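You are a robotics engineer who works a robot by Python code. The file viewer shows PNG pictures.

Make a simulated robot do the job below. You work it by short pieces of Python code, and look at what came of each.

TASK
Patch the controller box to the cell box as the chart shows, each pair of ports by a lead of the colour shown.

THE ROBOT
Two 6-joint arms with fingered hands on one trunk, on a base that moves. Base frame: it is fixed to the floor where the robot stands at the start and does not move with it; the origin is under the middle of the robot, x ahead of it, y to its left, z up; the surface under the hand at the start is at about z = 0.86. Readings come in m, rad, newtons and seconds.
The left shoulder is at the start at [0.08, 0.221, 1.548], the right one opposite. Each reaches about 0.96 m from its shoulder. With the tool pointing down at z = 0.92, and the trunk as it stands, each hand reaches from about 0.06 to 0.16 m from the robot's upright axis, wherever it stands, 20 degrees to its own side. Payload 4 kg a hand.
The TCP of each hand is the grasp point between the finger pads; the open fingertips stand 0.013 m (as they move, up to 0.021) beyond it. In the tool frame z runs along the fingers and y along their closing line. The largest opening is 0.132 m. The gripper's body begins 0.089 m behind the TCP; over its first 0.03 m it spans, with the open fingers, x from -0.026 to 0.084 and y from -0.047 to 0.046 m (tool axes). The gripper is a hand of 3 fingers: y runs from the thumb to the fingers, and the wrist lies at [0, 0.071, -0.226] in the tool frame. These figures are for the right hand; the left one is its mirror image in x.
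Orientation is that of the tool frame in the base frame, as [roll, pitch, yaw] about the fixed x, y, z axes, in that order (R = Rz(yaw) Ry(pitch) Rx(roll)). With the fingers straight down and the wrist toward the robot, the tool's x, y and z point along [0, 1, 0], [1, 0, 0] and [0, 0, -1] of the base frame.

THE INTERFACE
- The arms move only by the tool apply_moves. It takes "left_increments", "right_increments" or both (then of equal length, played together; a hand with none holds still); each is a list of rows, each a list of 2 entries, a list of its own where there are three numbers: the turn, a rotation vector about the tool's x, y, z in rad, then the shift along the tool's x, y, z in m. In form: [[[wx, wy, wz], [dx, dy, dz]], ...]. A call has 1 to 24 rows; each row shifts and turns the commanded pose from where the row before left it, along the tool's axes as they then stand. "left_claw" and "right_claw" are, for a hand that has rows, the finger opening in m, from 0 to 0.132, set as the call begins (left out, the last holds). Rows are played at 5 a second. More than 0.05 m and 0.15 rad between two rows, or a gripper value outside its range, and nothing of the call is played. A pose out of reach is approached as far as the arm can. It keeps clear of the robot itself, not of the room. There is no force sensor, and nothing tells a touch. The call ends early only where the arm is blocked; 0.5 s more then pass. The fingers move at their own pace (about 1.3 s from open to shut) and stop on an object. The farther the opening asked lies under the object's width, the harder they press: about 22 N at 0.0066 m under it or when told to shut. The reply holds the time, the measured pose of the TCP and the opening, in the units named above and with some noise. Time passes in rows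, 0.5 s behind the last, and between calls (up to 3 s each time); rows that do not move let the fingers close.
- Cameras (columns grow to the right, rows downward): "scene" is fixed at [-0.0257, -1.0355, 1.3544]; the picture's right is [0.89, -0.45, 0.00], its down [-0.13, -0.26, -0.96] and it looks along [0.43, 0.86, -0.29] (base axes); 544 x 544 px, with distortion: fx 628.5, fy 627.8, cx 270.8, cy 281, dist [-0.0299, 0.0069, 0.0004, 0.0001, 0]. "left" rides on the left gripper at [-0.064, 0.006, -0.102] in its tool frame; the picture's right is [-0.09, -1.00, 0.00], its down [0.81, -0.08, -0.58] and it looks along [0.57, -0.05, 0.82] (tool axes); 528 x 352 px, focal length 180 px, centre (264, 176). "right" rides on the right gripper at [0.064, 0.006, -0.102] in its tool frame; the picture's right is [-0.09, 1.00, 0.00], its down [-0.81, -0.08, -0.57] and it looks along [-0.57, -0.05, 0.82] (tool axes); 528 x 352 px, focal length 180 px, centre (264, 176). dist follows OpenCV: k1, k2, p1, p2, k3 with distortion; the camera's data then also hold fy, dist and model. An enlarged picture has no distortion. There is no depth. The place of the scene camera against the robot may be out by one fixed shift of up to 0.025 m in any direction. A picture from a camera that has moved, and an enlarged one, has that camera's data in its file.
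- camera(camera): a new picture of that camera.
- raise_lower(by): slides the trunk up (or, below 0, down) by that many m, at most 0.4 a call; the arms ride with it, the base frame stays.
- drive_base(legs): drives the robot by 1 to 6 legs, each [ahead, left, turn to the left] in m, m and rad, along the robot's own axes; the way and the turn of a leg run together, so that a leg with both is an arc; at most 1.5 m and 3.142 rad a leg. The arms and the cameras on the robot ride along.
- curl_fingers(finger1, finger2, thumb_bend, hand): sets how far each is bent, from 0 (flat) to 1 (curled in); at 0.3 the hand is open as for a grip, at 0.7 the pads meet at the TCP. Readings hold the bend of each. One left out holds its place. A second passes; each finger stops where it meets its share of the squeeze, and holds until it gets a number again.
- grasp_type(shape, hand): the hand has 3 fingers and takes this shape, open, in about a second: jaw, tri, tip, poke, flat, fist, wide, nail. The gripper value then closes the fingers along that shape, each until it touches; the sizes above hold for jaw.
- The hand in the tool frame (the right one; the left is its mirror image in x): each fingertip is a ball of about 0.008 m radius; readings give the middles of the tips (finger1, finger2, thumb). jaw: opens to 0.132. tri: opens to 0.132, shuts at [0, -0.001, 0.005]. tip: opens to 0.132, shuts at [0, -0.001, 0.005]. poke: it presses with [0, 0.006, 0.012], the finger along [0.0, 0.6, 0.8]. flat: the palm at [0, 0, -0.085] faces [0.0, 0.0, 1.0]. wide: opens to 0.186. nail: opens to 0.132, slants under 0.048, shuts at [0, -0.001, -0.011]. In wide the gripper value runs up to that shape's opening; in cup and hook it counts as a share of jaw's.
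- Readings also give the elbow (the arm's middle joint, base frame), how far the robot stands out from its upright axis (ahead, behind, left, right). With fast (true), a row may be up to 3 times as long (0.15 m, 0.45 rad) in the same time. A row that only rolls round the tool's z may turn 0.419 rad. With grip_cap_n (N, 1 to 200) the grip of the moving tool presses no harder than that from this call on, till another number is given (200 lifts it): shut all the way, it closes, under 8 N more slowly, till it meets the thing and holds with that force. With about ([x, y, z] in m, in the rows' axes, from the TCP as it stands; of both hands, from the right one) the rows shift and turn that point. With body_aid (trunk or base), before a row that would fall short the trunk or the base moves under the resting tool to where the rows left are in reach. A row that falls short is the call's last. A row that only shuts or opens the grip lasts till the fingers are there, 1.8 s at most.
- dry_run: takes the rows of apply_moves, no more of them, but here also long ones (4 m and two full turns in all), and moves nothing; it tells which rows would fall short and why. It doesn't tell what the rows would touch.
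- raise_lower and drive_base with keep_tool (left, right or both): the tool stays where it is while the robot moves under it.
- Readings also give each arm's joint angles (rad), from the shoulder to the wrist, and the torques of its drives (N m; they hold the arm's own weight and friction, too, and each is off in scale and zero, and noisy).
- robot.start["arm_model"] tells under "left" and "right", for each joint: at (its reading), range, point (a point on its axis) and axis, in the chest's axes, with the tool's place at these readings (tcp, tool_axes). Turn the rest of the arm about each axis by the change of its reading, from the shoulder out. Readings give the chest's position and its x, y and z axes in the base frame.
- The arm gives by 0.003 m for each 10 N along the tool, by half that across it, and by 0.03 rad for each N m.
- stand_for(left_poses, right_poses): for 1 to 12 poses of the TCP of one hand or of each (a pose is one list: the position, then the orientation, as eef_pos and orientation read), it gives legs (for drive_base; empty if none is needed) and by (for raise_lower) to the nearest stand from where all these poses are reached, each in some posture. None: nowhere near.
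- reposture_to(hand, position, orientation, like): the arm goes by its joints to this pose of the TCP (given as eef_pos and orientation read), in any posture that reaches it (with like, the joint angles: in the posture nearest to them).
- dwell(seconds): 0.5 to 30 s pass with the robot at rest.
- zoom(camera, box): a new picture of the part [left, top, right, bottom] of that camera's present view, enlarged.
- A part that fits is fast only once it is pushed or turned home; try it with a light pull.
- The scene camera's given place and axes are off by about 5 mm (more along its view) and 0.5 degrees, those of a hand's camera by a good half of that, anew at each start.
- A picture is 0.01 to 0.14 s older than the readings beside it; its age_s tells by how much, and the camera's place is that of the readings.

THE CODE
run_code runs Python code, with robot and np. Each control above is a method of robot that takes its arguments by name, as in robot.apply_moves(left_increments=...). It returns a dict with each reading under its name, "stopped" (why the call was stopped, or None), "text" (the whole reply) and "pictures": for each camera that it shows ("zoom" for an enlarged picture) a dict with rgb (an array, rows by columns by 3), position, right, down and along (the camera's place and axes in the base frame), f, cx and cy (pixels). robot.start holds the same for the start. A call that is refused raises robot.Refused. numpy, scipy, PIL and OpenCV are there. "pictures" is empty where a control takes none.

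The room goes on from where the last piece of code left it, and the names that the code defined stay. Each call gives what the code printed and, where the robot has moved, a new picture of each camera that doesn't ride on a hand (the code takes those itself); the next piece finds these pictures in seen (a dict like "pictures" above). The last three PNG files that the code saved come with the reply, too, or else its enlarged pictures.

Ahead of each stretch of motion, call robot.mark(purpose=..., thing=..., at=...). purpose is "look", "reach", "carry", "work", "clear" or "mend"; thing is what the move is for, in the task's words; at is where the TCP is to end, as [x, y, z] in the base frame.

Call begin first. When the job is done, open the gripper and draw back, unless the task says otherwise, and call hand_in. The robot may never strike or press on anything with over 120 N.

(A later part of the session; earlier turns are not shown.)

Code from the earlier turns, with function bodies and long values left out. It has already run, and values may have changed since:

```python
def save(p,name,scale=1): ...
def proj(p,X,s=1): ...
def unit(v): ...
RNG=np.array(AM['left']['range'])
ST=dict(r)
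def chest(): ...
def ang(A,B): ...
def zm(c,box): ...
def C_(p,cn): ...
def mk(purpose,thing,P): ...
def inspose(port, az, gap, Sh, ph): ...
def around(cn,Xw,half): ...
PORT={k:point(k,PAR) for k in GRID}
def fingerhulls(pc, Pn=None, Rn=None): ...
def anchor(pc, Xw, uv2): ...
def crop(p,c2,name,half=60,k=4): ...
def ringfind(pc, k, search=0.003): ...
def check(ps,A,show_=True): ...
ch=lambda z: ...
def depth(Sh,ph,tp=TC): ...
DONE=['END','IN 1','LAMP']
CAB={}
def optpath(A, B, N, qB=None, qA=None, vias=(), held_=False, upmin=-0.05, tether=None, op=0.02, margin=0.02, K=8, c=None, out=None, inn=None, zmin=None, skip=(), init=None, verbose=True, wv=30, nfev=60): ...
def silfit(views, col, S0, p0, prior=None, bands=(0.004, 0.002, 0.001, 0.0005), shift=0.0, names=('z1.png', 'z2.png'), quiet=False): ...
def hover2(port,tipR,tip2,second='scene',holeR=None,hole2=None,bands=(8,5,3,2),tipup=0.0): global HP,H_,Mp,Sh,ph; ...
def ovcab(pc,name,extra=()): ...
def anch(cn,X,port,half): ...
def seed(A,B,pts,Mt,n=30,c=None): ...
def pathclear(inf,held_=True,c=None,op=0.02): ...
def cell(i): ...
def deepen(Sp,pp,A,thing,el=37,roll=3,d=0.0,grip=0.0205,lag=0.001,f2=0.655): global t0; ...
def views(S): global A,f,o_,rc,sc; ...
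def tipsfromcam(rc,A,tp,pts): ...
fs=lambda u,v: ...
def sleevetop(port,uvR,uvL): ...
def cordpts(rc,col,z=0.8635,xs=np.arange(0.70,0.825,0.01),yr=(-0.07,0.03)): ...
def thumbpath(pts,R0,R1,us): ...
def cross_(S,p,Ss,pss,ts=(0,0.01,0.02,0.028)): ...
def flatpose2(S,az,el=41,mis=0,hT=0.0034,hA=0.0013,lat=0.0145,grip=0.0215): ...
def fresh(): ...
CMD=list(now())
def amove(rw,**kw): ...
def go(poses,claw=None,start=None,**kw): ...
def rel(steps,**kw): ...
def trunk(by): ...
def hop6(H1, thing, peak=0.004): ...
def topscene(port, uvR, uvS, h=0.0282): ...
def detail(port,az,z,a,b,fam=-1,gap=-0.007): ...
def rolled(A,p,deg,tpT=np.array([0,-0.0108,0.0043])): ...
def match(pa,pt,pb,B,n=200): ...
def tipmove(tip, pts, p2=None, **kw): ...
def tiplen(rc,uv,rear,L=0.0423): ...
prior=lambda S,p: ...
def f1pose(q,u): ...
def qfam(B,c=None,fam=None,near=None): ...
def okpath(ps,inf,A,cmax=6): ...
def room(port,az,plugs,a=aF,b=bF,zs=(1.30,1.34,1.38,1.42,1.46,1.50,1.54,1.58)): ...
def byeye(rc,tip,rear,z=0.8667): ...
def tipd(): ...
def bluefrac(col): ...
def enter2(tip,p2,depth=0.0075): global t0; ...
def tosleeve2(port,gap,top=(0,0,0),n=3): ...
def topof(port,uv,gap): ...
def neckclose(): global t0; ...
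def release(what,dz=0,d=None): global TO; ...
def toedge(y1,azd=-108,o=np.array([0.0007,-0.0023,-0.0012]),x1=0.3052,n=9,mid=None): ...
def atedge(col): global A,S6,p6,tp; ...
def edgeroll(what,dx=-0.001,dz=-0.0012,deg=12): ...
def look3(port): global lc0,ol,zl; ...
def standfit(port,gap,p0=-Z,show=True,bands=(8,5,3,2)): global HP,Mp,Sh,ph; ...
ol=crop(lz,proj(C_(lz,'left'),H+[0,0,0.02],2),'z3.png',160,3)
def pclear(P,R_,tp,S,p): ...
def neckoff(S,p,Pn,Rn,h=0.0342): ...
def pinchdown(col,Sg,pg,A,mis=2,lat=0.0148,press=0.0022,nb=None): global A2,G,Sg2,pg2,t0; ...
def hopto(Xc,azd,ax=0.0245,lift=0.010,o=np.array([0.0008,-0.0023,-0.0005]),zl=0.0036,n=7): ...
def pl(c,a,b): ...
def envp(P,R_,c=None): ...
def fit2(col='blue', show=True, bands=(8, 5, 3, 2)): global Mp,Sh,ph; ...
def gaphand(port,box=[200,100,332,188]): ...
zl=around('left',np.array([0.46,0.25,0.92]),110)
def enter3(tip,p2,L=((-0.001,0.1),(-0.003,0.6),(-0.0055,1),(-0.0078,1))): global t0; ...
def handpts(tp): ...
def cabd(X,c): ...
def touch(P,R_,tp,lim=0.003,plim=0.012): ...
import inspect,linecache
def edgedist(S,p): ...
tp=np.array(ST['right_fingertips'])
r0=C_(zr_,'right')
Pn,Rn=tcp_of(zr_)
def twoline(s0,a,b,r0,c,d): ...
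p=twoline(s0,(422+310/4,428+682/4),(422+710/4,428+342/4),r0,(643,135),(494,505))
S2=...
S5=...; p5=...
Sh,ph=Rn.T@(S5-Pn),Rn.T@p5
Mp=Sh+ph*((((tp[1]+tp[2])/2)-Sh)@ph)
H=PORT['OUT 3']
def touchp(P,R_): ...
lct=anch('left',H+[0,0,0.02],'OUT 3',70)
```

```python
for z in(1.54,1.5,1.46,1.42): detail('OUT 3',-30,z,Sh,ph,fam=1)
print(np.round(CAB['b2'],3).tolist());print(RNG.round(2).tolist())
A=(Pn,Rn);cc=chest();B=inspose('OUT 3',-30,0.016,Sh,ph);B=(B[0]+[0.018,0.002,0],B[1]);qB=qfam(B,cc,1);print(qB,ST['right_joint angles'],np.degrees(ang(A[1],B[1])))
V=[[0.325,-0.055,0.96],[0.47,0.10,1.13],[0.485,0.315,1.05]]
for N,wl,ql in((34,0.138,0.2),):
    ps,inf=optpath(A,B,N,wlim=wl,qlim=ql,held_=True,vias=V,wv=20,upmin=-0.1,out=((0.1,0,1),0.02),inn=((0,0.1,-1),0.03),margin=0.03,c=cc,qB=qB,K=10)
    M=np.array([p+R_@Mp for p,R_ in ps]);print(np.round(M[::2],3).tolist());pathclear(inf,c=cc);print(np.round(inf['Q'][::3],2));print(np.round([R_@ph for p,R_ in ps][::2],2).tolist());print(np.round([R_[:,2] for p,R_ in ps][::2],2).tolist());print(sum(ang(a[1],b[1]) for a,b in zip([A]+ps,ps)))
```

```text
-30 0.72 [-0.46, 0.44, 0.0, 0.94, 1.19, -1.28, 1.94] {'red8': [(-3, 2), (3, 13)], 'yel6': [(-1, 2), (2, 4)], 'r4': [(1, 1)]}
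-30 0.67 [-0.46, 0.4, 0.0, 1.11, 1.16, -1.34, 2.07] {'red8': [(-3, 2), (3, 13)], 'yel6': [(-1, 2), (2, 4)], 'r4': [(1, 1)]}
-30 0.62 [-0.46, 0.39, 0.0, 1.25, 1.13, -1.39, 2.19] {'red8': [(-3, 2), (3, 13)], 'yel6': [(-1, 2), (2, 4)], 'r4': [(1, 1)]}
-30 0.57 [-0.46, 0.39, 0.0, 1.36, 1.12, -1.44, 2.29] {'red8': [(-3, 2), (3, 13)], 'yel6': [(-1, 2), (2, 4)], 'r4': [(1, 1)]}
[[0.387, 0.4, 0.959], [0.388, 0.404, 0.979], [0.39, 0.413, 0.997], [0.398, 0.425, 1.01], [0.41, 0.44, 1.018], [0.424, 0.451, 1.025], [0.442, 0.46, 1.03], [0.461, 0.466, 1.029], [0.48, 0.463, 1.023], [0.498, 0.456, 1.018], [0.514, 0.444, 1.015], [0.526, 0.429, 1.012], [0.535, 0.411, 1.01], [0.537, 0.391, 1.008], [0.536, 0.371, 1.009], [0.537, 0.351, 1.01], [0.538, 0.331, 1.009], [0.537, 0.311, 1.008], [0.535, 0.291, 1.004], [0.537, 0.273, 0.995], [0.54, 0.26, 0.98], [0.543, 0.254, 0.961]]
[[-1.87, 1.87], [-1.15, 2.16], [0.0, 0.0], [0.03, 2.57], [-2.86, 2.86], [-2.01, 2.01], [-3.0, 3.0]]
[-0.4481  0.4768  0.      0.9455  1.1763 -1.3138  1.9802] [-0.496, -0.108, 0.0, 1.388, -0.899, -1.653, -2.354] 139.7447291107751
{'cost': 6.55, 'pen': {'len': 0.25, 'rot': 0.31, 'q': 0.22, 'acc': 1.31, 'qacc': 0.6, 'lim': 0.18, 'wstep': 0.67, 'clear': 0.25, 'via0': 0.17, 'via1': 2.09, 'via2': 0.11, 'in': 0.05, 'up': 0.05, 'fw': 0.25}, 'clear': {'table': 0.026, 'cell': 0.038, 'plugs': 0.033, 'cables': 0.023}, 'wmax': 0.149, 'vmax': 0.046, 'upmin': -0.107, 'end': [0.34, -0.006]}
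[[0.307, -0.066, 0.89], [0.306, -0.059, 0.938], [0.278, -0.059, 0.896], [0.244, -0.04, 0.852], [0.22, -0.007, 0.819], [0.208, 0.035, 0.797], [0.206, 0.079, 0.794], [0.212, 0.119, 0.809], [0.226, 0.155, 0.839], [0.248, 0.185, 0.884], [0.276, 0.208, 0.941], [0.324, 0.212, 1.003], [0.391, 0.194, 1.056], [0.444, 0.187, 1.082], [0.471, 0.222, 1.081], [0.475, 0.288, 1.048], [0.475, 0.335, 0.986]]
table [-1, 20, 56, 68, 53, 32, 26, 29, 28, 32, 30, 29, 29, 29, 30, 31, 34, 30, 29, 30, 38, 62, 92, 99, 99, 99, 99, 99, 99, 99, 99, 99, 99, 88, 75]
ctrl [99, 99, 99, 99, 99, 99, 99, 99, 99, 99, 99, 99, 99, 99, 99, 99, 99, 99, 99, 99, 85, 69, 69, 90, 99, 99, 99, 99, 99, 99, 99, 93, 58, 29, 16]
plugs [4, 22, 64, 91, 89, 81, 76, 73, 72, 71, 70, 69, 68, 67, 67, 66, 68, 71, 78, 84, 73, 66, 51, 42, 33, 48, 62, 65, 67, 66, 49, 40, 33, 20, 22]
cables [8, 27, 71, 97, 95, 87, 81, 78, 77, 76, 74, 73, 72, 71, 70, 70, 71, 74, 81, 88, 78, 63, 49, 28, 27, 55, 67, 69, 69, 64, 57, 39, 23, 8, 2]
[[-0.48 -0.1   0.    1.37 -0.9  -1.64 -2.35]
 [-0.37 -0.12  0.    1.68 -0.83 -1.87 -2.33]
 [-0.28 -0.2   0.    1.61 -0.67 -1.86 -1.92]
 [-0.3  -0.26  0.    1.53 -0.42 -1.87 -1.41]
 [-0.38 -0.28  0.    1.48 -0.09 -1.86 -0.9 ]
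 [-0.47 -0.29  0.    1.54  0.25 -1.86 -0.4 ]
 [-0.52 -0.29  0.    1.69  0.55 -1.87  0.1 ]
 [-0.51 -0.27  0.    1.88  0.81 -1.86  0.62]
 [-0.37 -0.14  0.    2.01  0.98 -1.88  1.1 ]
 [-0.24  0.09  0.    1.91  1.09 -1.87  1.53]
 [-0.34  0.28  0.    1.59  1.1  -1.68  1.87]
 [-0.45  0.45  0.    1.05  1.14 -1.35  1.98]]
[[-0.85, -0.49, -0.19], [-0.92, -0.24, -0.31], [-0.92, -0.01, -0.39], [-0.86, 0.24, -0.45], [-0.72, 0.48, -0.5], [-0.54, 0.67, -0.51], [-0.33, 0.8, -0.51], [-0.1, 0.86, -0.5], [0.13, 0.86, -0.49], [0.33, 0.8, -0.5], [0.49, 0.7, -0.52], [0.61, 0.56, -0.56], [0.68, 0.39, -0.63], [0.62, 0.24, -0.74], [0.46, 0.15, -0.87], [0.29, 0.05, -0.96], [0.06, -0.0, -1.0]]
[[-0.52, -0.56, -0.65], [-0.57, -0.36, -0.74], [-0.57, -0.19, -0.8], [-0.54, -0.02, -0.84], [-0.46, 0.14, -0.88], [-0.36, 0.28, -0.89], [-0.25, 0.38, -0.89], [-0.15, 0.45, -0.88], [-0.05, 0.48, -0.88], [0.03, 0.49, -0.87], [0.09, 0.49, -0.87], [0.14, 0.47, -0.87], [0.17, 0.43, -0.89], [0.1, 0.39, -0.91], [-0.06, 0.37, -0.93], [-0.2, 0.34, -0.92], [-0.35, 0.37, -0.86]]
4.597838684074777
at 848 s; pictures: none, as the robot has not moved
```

```python
for az in(-128,-120):
    print('lean',az)
    for dx,dy,g in[(0.035,-0.005,0.07),(0.035,-0.005,0.05),(0.035,-0.005,0.035),(0.035,-0.005,0.025),(0.035,-0.005,0.016),(0.028,-0.005,0.008),(0.02,-0.006,0.002),(0.008,-0.007,0.002),(0,-0.007,0.002),(-0.017,-0.007,0.002),(0,0,-0.008)]:
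        B=inspose('OUT 3',az,g,Sh,ph);print('  ',dx,g,touchp(B[0]+[dx,dy,0],B[1]))
    B=inspose('OUT 3',az,0.002,Sh,ph);print(np.round((B[0]+tp@B[1].T-H)*1e3).tolist());detail('OUT 3',az,1.54,Sh,ph,fam=-1)
sct=anch('scene',H+[0,0,0.03],'TABLE',70) if False else None
save(around('scene',H+[0,0,0.03],45.5),'z2.png',2)
```

```text
lean -128
   0.035 0.07 {}
   0.035 0.05 {}
   0.035 0.035 {'yel6': {'f1.0': -3, 'f1.1': -6}}
   0.035 0.025 {'yel6': {'f1.0': -1, 'f1.1': -8, 'f1.2': 2}}
   0.035 0.016 {'yel6': {'f1.1': -1, 'f1.2': 1, 'f2.1': -1}, 'b3': {'f1.2': 1, 'f1.3': 1}}
   0.028 0.008 {'yel6': {'f2.0': -3, 'f2.1': -10}, 'b3': {'f1.2': -7, 'f1.3': -9}}
   0.02 0.002 {'yel6': {'f2.0': -2, 'f2.1': -1}, 'r4': {'f1.0': 1}, 'b3': {'f1.2': -5, 'f1.3': -7, 'f2.3': 1}}
   0.008 0.002 {'yel6': {'f2.0': 0}, 'r4': {'f1.0': -1}, 'b3': {'f1.2': 2, 'f1.3': 3, 'f2.2': -7, 'f2.3': -7}}
   0 0.002 {'yel6': {'f2.0': 2}, 'b3': {'f2.2': -10, 'f2.3': -6}, 'red8': {'plug0': 1}, 'r4': {'plug2': 1}}
   -0.017 0.002 {'yel6': {'t.0': -2, 't.1': -3}, 'b3': {'f2.1': -2, 'f2.2': -7}, 'r4': {'plug2': 1}}
   0 -0.008 {'r4': {'f1.0': 1, 'plug3': 0}, 'b3': {'f2.2': -4, 'f2.3': -10}, 'red8': {'plug2': -3}}
[[-19.0, -12.0, 25.0], [-9.0, 7.0, 40.0], [10.0, -8.0, 40.0]]
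-128 0.9 [-0.97, 0.02, 0.0, 1.5, -1.08, -0.93, -1.39] {'r4': [(-3, 0)], 'b3': [(-6, 3), (-6, 4)]}
lean -120
   0.035 0.07 {}
   0.035 0.05 {}
   0.035 0.035 {'yel6': {'f1.0': -1, 'f1.1': -6}}
   0.035 0.025 {'yel6': {'f1.0': 1, 'f1.1': -9, 'f1.2': -2}}
   0.035 0.016 {'yel6': {'f1.1': -2, 'f1.2': -1, 'f2.1': -3, 'f2.2': 2}, 'b3': {'f1.2': 1, 'f1.3': 1}}
   0.028 0.008 {'yel6': {'f2.0': -3, 'f2.1': -9, 'f2.2': 2}, 'b3': {'f1.2': -8, 'f1.3': -9}}
   0.02 0.002 {'yel6': {'f2.0': -1, 'f2.1': 0}, 'r4': {'f1.0': 0}, 'b3': {'f1.2': -5, 'f1.3': -7, 'f2.2': -1, 'f2.3': -3}}
   0.008 0.002 {'yel6': {'f2.0': 1}, 'r4': {'f1.0': -2}, 'b3': {'f2.2': -10, 'f2.3': -6}}
   0 0.002 {'yel6': {'f2.0': 3}, 'r4': {'f1.0': 2, 'plug2': 1}, 'b3': {'f2.2': -10, 'f2.3': -3}, 'red8': {'plug0': 1}}
   -0.017 0.002 {'yel6': {'t.0': -1, 't.1': -1}, 'b3': {'f2.1': 0, 'f2.2': -2}, 'r4': {'plug2': 1}}
   0 -0.008 {'r4': {'f1.0': -1, 'plug3': 0}, 'b3': {'f2.2': -5, 'f2.3': -8}, 'red8': {'plug2': -3}}
[[-17.0, -14.0, 25.0], [-10.0, 5.0, 40.0], [11.0, -7.0, 40.0]]
-120 0.95 [-0.92, -0.01, 0.0, 1.54, -0.99, -0.76, -1.53] {'r4': [(-5, 0)], 'b3': [(-7, 3), (-9, 4)]}
at 848 s; pictures: z2.png
```

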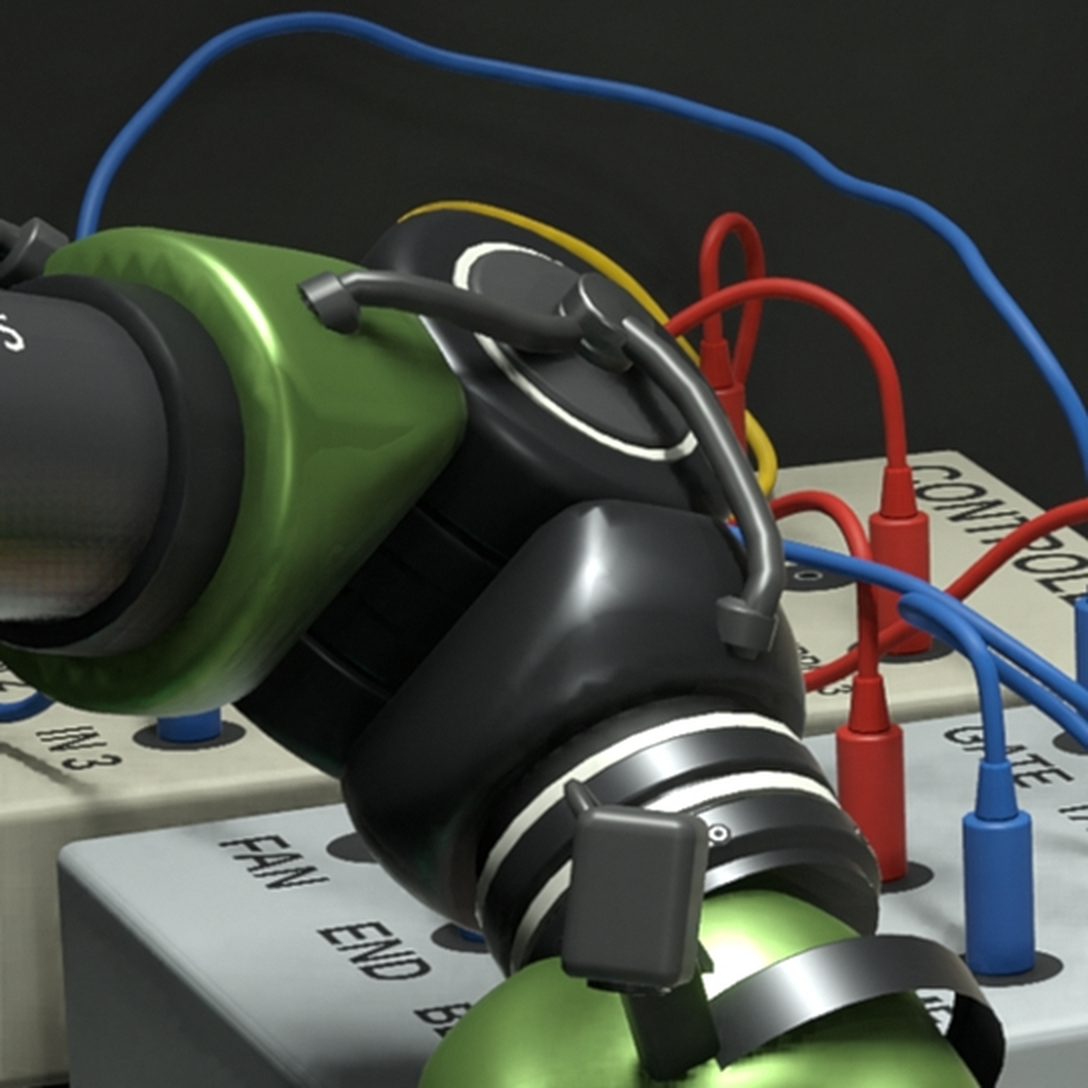

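```python
A=tuple(CMD);cc=chest();B=inspose('OUT 3',-128,0.040,Sh,ph);B=(B[0]+[0.034,-0.005,0],B[1]);qB=qfam(B,cc,-1);print(qB)
V=[[0.335,-0.04,0.97],[0.43,0.11,1.10],[0.49,0.30,1.08]]
Q0=seed(A,B,[(V[0],0.1),(V[1],0.55),(V[2],0.95)],Mp,c=cc)
ps,inf=optpath(A,B,22,held_=True,init=Q0,vias=V,wv=20,upmin=-0.05,out=((0.1,0,1),0.02),inn=((0,0.15,-1),0.025),margin=0.035,c=cc,qB=qB)
M=np.array([p+R_@Mp for p,R_ in ps]);print(np.round(M,3).tolist());print(np.round(np.linalg.norm(M-(PORT['TABLE']+[0,0,0.03]),axis=1),3));pathclear(inf,c=cc);print(np.round(inf['Q'][::3],2));print(np.round([R_@ph for p,R_ in ps][::2],2).tolist());ok=okpath(ps,inf,A,8);print(ok)
```

```text
[-0.8928  0.0558  0.      1.6049 -0.9587 -0.9305 -1.5804]
{'cost': 1.31, 'pen': {'len': 0.16, 'rot': 0.12, 'q': 0.1, 'acc': 0.27, 'qacc': 0.41, 'clear': 0.03, 'via1': 0.05, 'via2': 0.1, 'up': 0.05}, 'clear': {'table': 0.023, 'plugs': 0.028, 'cables': 0.02}, 'wmax': 0.138, 'vmax': 0.044, 'upmin': -0.059, 'end': [0.041, -0.059]}
[[0.3, -0.071, 0.873], [0.305, -0.07, 0.891], [0.312, -0.065, 0.912], [0.321, -0.056, 0.934], [0.331, -0.044, 0.96], [0.341, -0.03, 0.989], [0.351, -0.013, 1.018], [0.363, 0.006, 1.043], [0.376, 0.029, 1.063], [0.391, 0.055, 1.076], [0.408, 0.087, 1.083], [0.425, 0.123, 1.086], [0.442, 0.162, 1.084], [0.458, 0.203, 1.081], [0.47, 0.242, 1.075], [0.479, 0.274, 1.067], [0.486, 0.299, 1.057], [0.49, 0.316, 1.046], [0.491, 0.324, 1.033], [0.491, 0.328, 1.017], [0.492, 0.33, 1.003], [0.493, 0.331, 0.996]]
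[0.367 0.36  0.348 0.334 0.319 0.304 0.29  0.277 0.261 0.242 0.219 0.195 0.172 0.158 0.154 0.157 0.162 0.166 0.165 0.16  0.156 0.155]
table [-1, 6, 23, 42, 63, 89, 99, 99, 99, 99, 99, 99, 99, 99, 99, 99, 99, 99, 99, 99, 99, 99, 99]
plugs [4, 13, 36, 63, 82, 96, 99, 99, 99, 99, 99, 95, 79, 75, 66, 60, 47, 46, 48, 35, 28, 22, 16]
cables [8, 18, 42, 69, 88, 99, 99, 99, 99, 99, 99, 99, 87, 86, 74, 58, 54, 47, 38, 31, 20, 15, 8]
[[-0.48 -0.1   0.    1.36 -0.89 -1.63 -2.35]
 [-0.38 -0.1   0.    1.57 -0.71 -1.67 -2.7 ]
 [-0.39 -0.08  0.    1.84 -0.62 -1.8  -2.85]
 [-0.48 -0.02  0.    2.06 -0.56 -1.86 -2.85]
 [-0.62  0.05  0.    2.07 -0.46 -1.67 -2.86]
 [-0.79  0.11  0.    1.92 -0.49 -1.3  -2.77]
 [-0.89  0.11  0.    1.74 -0.75 -1.02 -2.26]
 [-0.9   0.07  0.    1.62 -0.93 -0.95 -1.69]]
[[-0.83, -0.53, -0.15], [-0.82, -0.56, -0.13], [-0.79, -0.59, -0.19], [-0.76, -0.57, -0.31], [-0.67, -0.58, -0.47], [-0.5, -0.61, -0.61], [-0.27, -0.63, -0.73], [-0.06, -0.58, -0.81], [0.03, -0.44, -0.9], [0.04, -0.28, -0.96], [0.0, -0.07, -1.0]]
right 22 rows; far: [] min margin 0.14 max step 0.20 end q [-0.89  0.06  0.    1.6  -0.96 -0.93 -1.58]
right clear {'table': (0.005, 0, 1), 'back': (0.387, 21, 2), 'left': (0.166, 21, 1), 'cell': (0.057, 0, 9), 'ctrl': (0.055, 21, 0), 'chart': (0.202, 21, 2)}
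every row is in reach
True
at 848 s; pictures: scene
```

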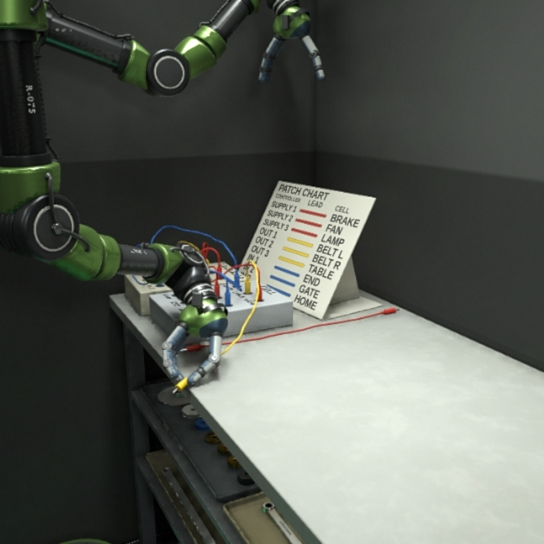

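```python
mk('carry','third yellow lead, second plug to OUT 3',B[0]);go(ps);print(ST['right_fingertips'],tipd())
```

```text
t 853.5 err [-2.8 -2.6 -0.7] to CMD [-2.8 -2.6 -0.7] [ 0.001 -0.    -0.   ] cz 1.5392
[[0.012, 0.0214, 0.0057], [-0.012, 0.0108, 0.004], [0.0002, -0.0109, 0.0059]] 24.96677792587582
at 853 s; pictures: scene
```

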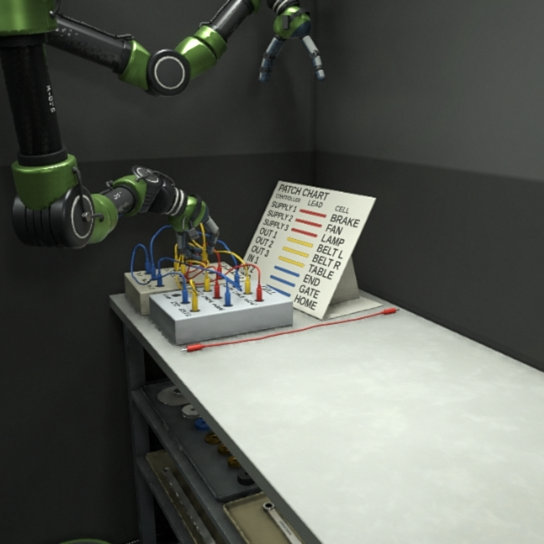

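```python
save(zm('right',[170,90,360,217]),'z1.png',2); save(around('scene',H+[0.02,-0.03,0.06],70),'z2.png',2); save(around('left',H+[0.01,-0.02,0.02],60),'z3.png',2)
```

```text
at 853 s; pictures: z1.png, z2.png, z3.png
```

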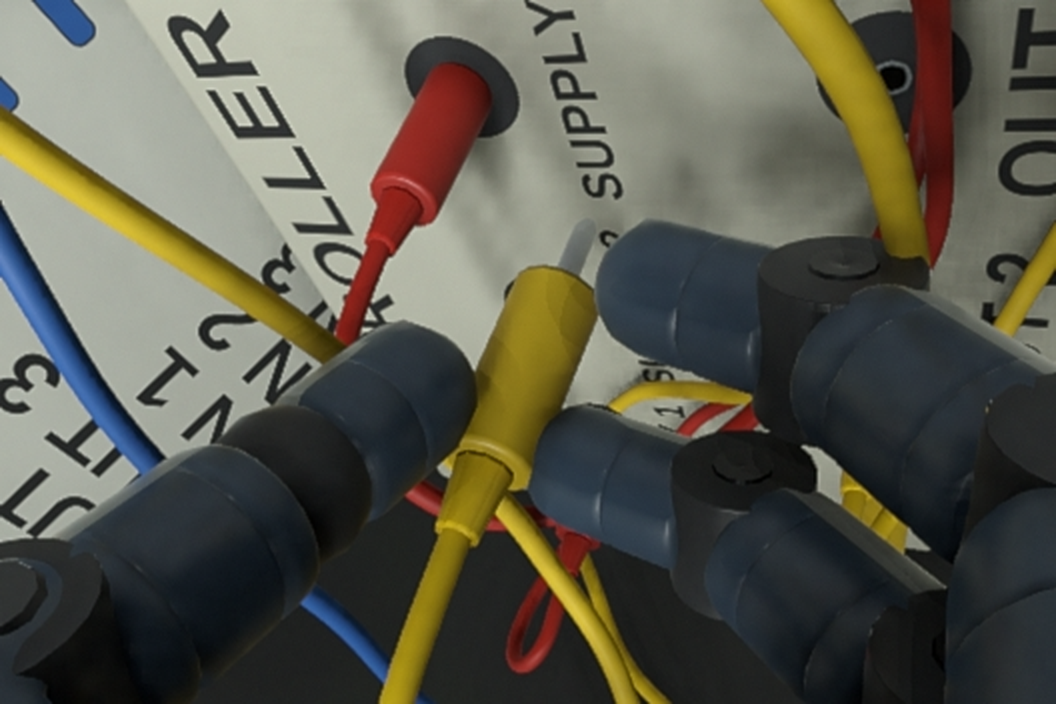

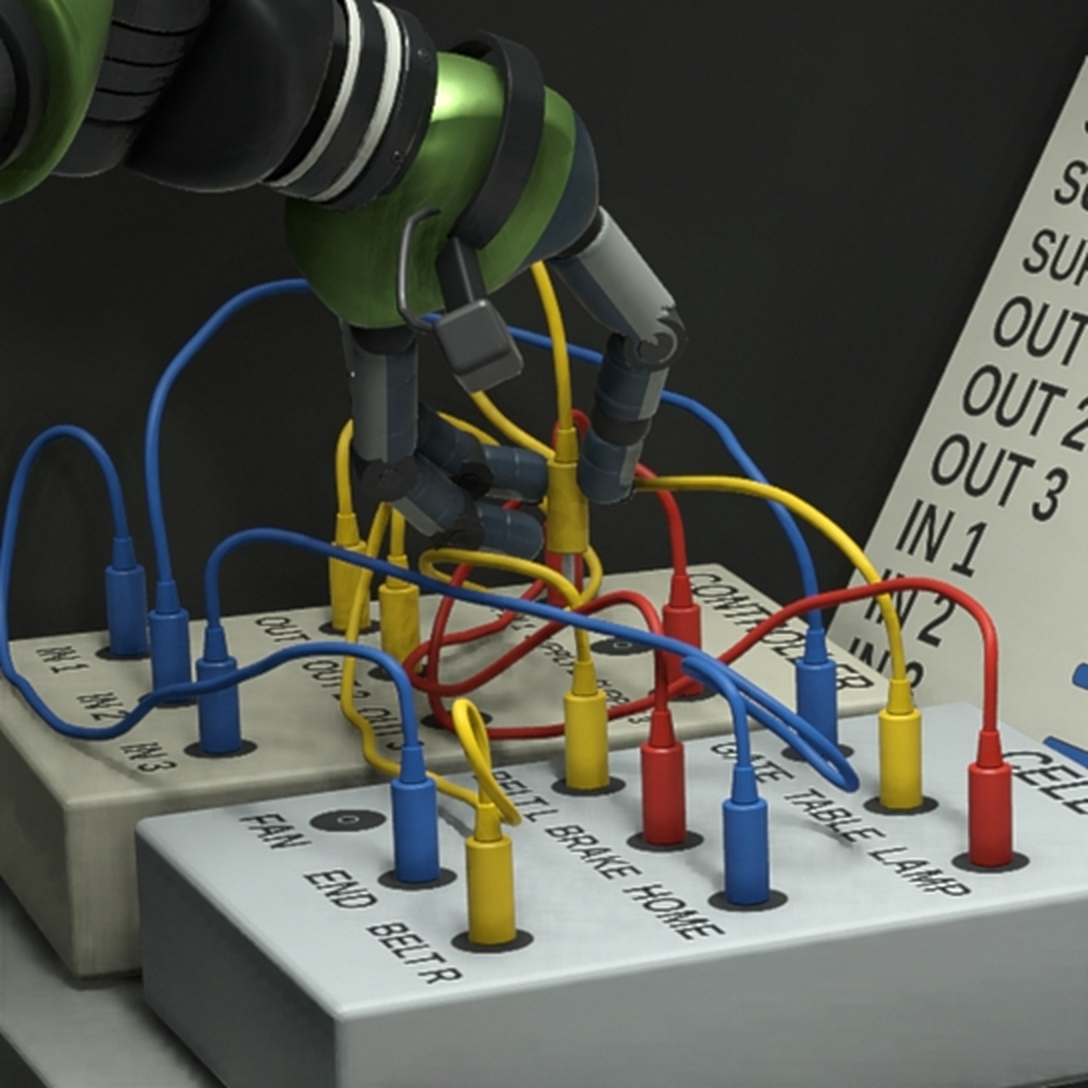

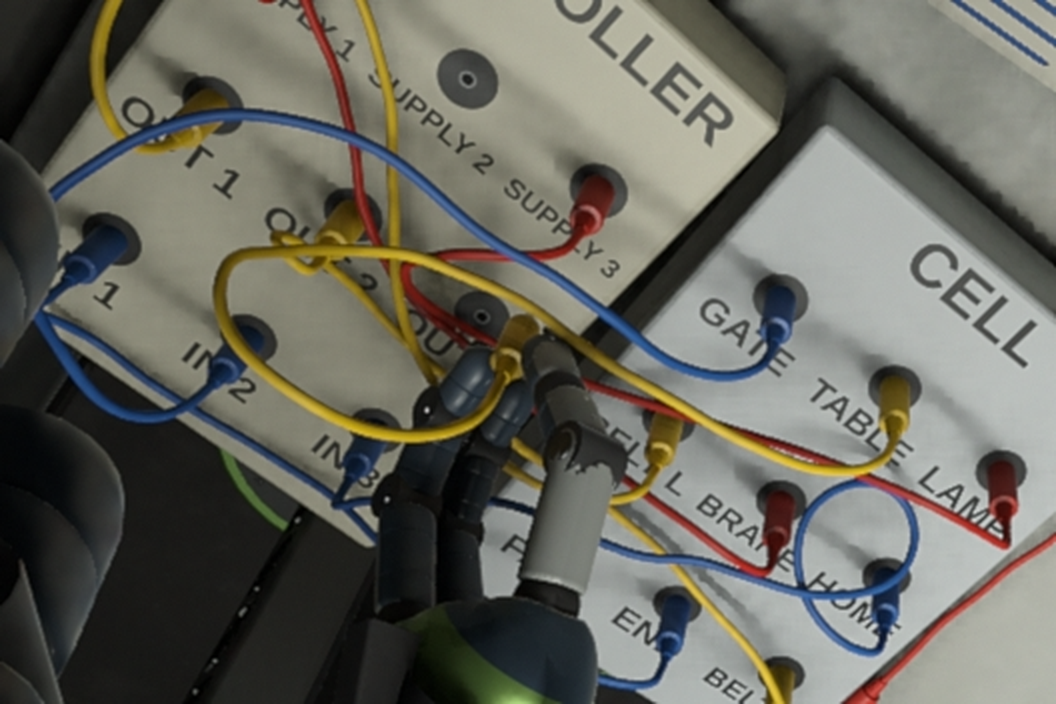

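```python
zr=zm('right',[205,88,349,184]);z2_=around('scene',H+[0.01,0,0.035],45.5);save(zr,'z1.png',2);c=proj(C_(z2_,'scene'),H+[0.012,0,0.03],2);o=crop(z2_,c,'z2.png',170,3);print('crop origin',o)
s0=C_(z2_,'scene'); print(proj(s0,H,2),ringfind(s0,'OUT 3',0.004)); print([(k,np.round(np.array(ringfind(s0,k,0.004)[0])-proj(s0,PORT[k],2),1),round(ringfind(s0,k,0.004)[1],2)) for k in('IN 3','BELT L','SUPPLY 2','FAN','BRAKE')])
```

```text
crop origin (384, 396)
[504.2953 719.4955] (array([505.3705, 720.8995]), np.float64(0.6527777777777778))
[('IN 3', array([0.1, 1.6]), np.float64(0.83)), ('BELT L', array([0.9, 0.7]), np.float64(0.81)), ('SUPPLY 2', array([1.5, 0.6]), np.float64(0.82)), ('FAN', array([0. , 1.5]), np.float64(1.0)), ('BRAKE', array([1. , 0.7]), np.float64(0.83))]
at 853 s; pictures: z1.png, z2.png
```

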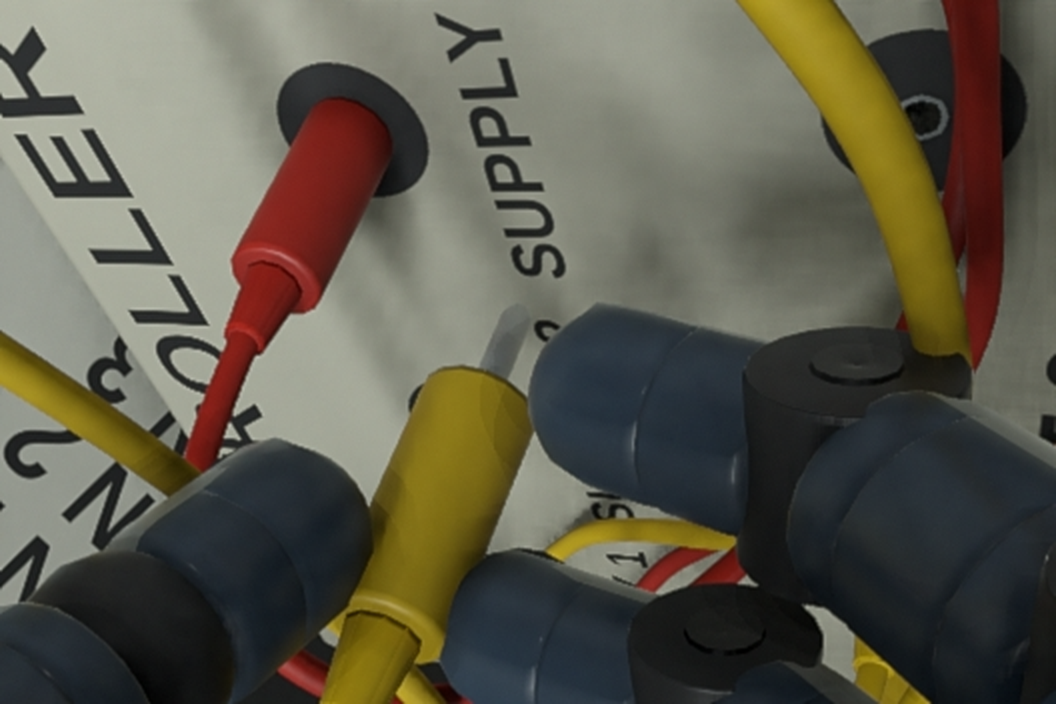

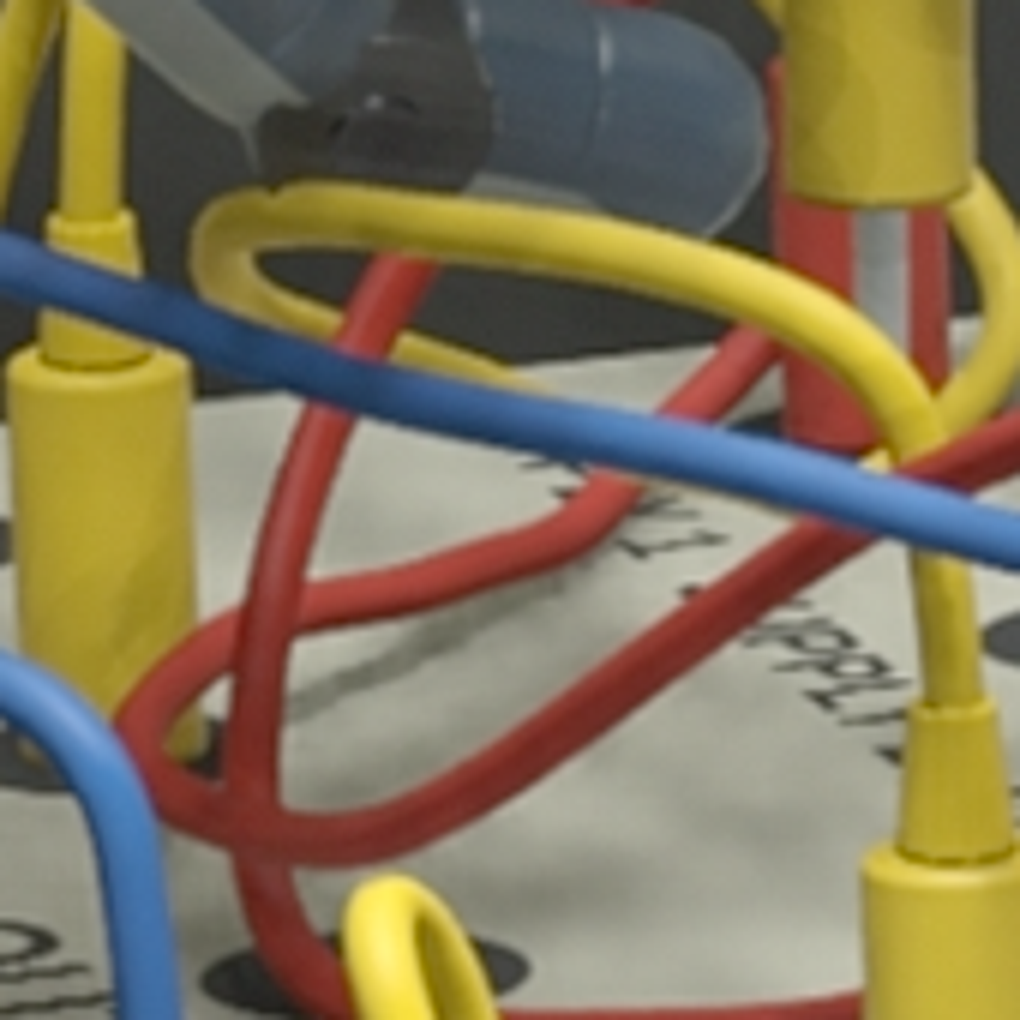

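```python
tip,p2=hover2('OUT 3',(519,305),(384+884/3,396+393/3),holeR=np.array([922.,117.]),hole2=np.array([505.1,720.7]))
```

```text
ports ['IN 3', 'SUPPLY 3'] [ 0.0013 -0.0002  0.0012  0.0003  0.0001  0.0009] res 0.5
tip by eye [34.8982 -9.3019 38.117 ] 0.1
tip [34.7985 -9.224  38.0327] p [-0.0094  0.0048 -0.9999] fit 0.27 [[34, 9, 26], [36, 17, 36]] d,grip,angle [ 0.1 23.7 33.5] finger 1 over shoulder -0.6
at 853 s; pictures: z1.png, z2.png
```

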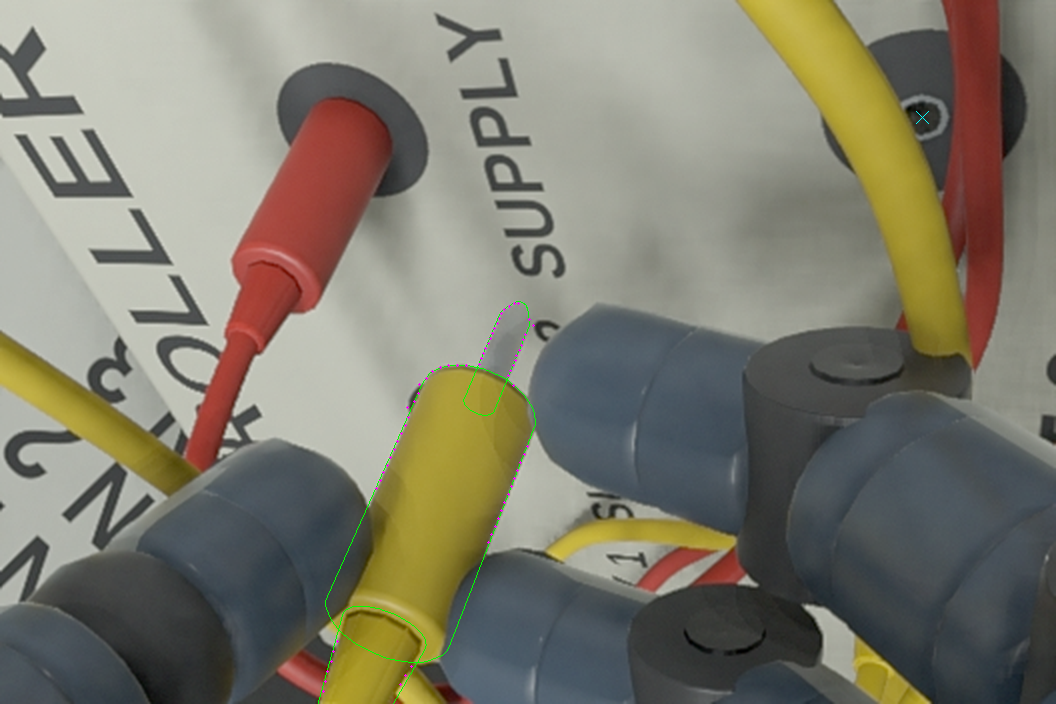

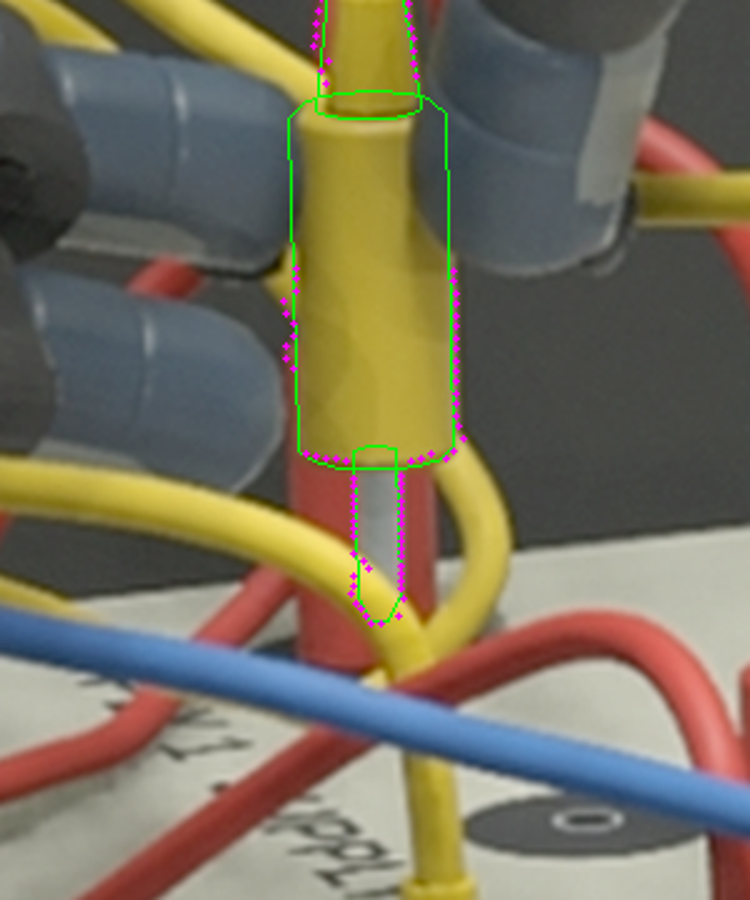

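```python
pts=np.array([(35,-8.5,33),(35,-7,24),(34,-5,15),(30,-3,7.5),(22,-1.5,3.2),(12,-1,2.2),(3,-1,2),(-5,-1,2),(-12,-1,2),(-17,-1,2),(-19,-1,2),(-17,-1,2.2),(-10,-0.7,2.4),(-3,-0.3,2.5),(0,0,2.5)])/1e3
for q in pts[[4,8,10]]:
    B=inspose('OUT 3',-128,q[2],Sh,ph);print(touch(B[0]+[q[0],q[1],0],B[1],tp,plim=0.012))
mk('work','plug into OUT 3 (cords swept off the hole)',CMD[0]+pts[-1]-tip);t0=ST['right_joint torques'];tip=tipmove(tip,pts,p2)
```

```text
{'yel6': {'f2.0': -4, 'f2.1': -2}, 'r4': {'f1.0': 2}, 'b3': {'f1.2': -3, 'f1.3': -8}}
{'yel6': {'t.0': 0, 't.1': 1}, 'b3': {'f2.2': -10, 'f2.3': -2}, 'IN 3': ('f1.1', 7)}
{'yel6': {'t.0': -5, 't.1': -6}, 'b3': {'f2.1': -3, 'f2.2': -10, 'f2.3': 2}, 'IN 3': ('f1.1', 4)}
t 856.9 err [-1.5 -3.  -0.1] to CMD [-1.5 -3.  -0.1] [ 0.    -0.001  0.003] cz 1.5392
[[0.0121, 0.021, 0.0053], [-0.012, 0.0108, 0.004], [0.0002, -0.0109, 0.0059]]
at 857 s; pictures: scene
```

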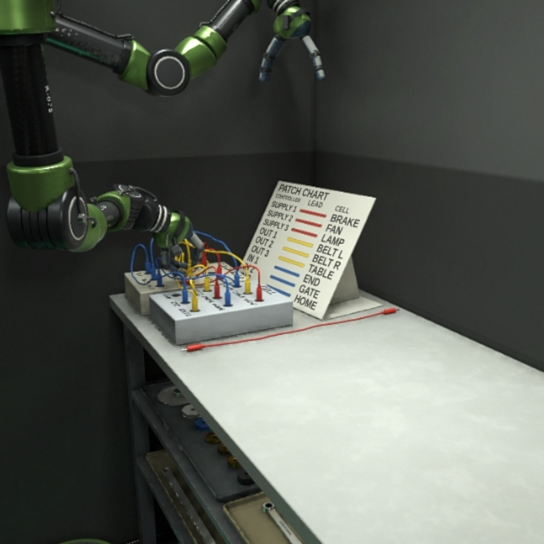

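```python
look3('OUT 3')
```

```text
crop origin (386, 408)
left origin (402, 214)
at 857 s; pictures: z1.png, z2.png, z3.png
```

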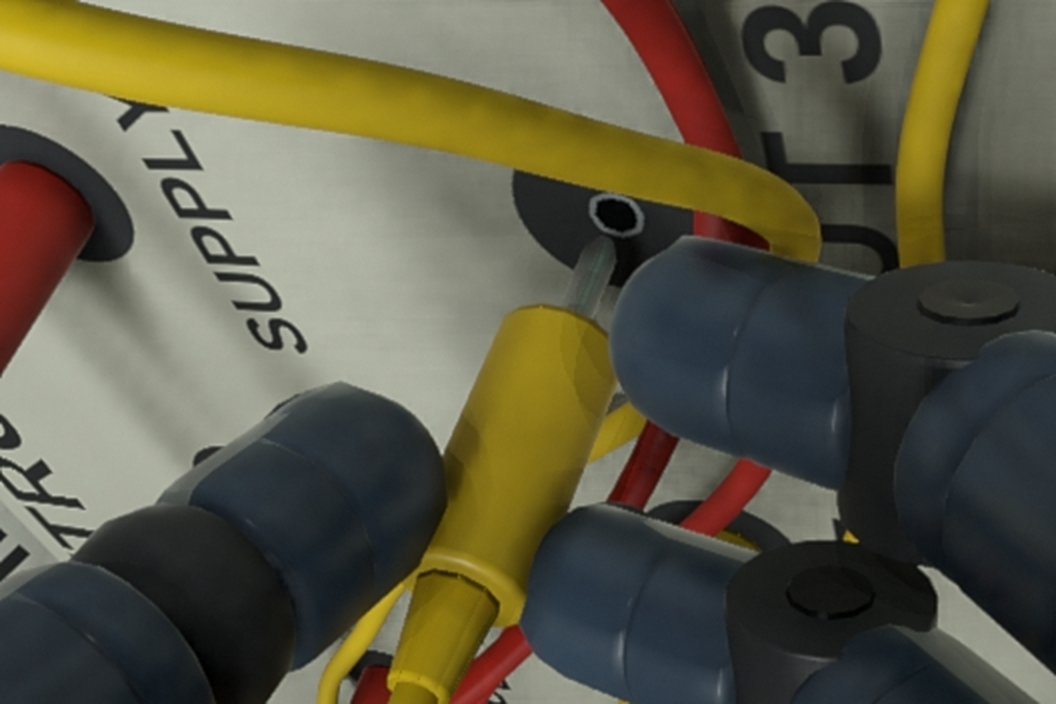

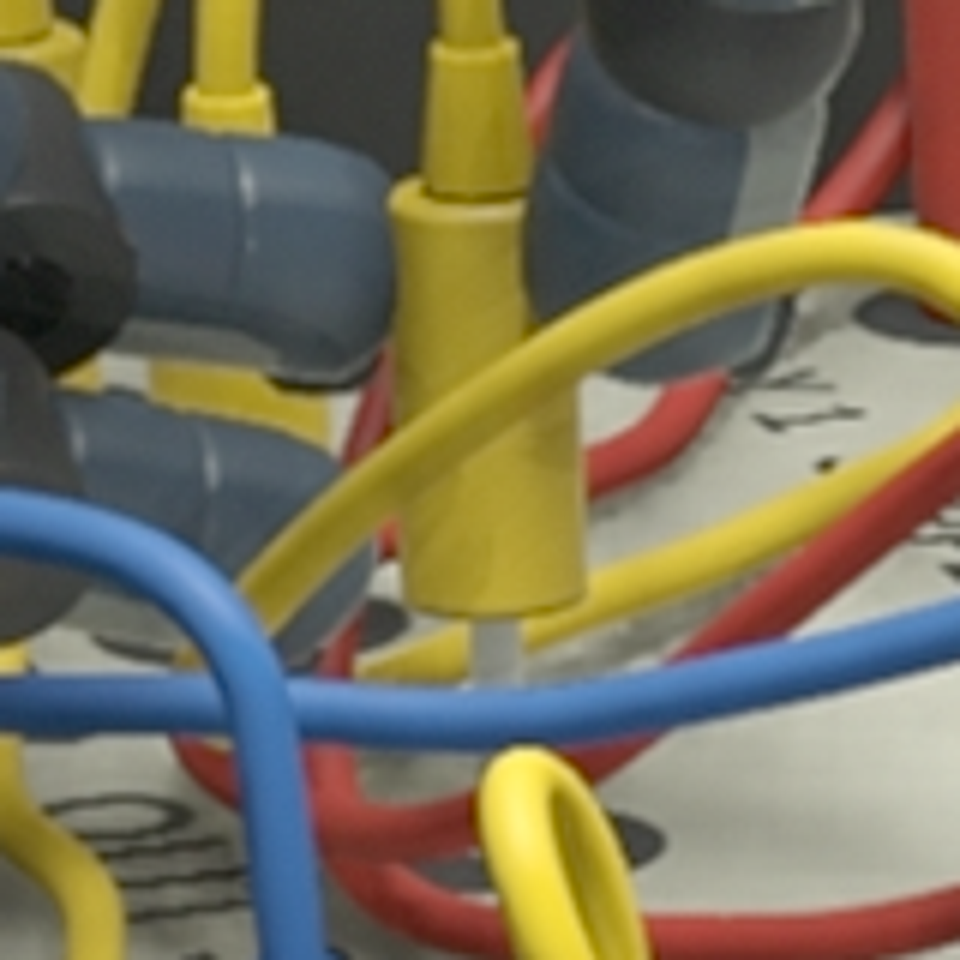

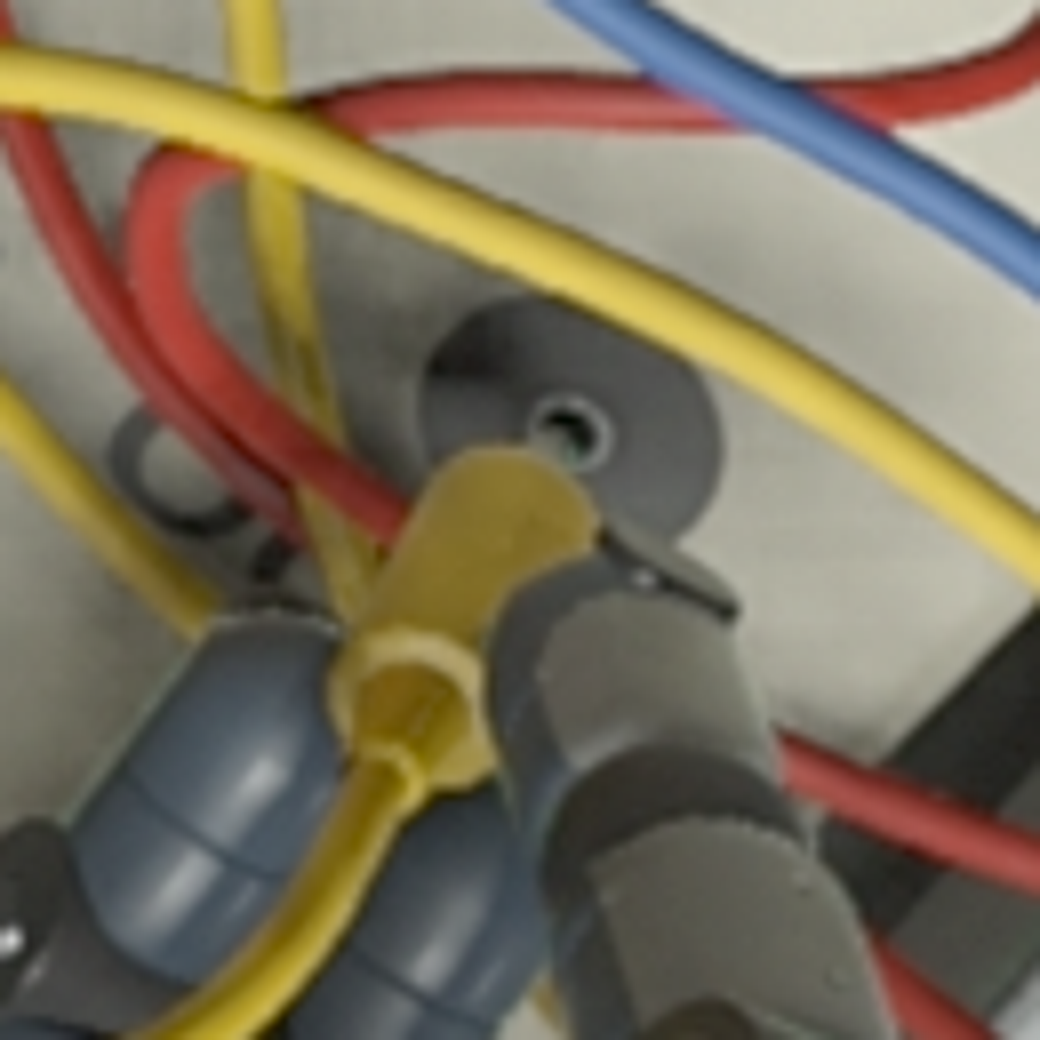

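```python
h2=proj(C_(z2_,'scene'),H,2)+[0.8,1.2];print(h2,(h2-[386,408])*3)
tip,p2=hover2('OUT 3',(604,237),(386+501/3,408+802/3),holeR=np.array([617.,215.]),hole2=h2)
l0=C_(zl,'left');lc=anchor(l0,H,(ol[0]+570/4,ol[1]+434/4));print((proj(lc,H+tip,2)-ol)*4)
```

```text
[552.0953 690.6955] [498.2859 848.0865]
ports ['SUPPLY 3'] [ 0.0006 -0.0014 -0.0002  0.0006  0.0002  0.0002] res 0.3
tip by eye [ 0.2726 -0.1898  3.2282] 0.0
tip [ 0.0384 -0.0932  2.8195] p [-0.0201 -0.0334 -0.9992] fit 0.51 [[34, 15, 31], [38, 16, 22]] d,grip,angle [ 1.8 24.1 35.4] finger 1 over shoulder -0.4
[562.5945 451.8792]
at 857 s; pictures: z1.png, z2.png
```

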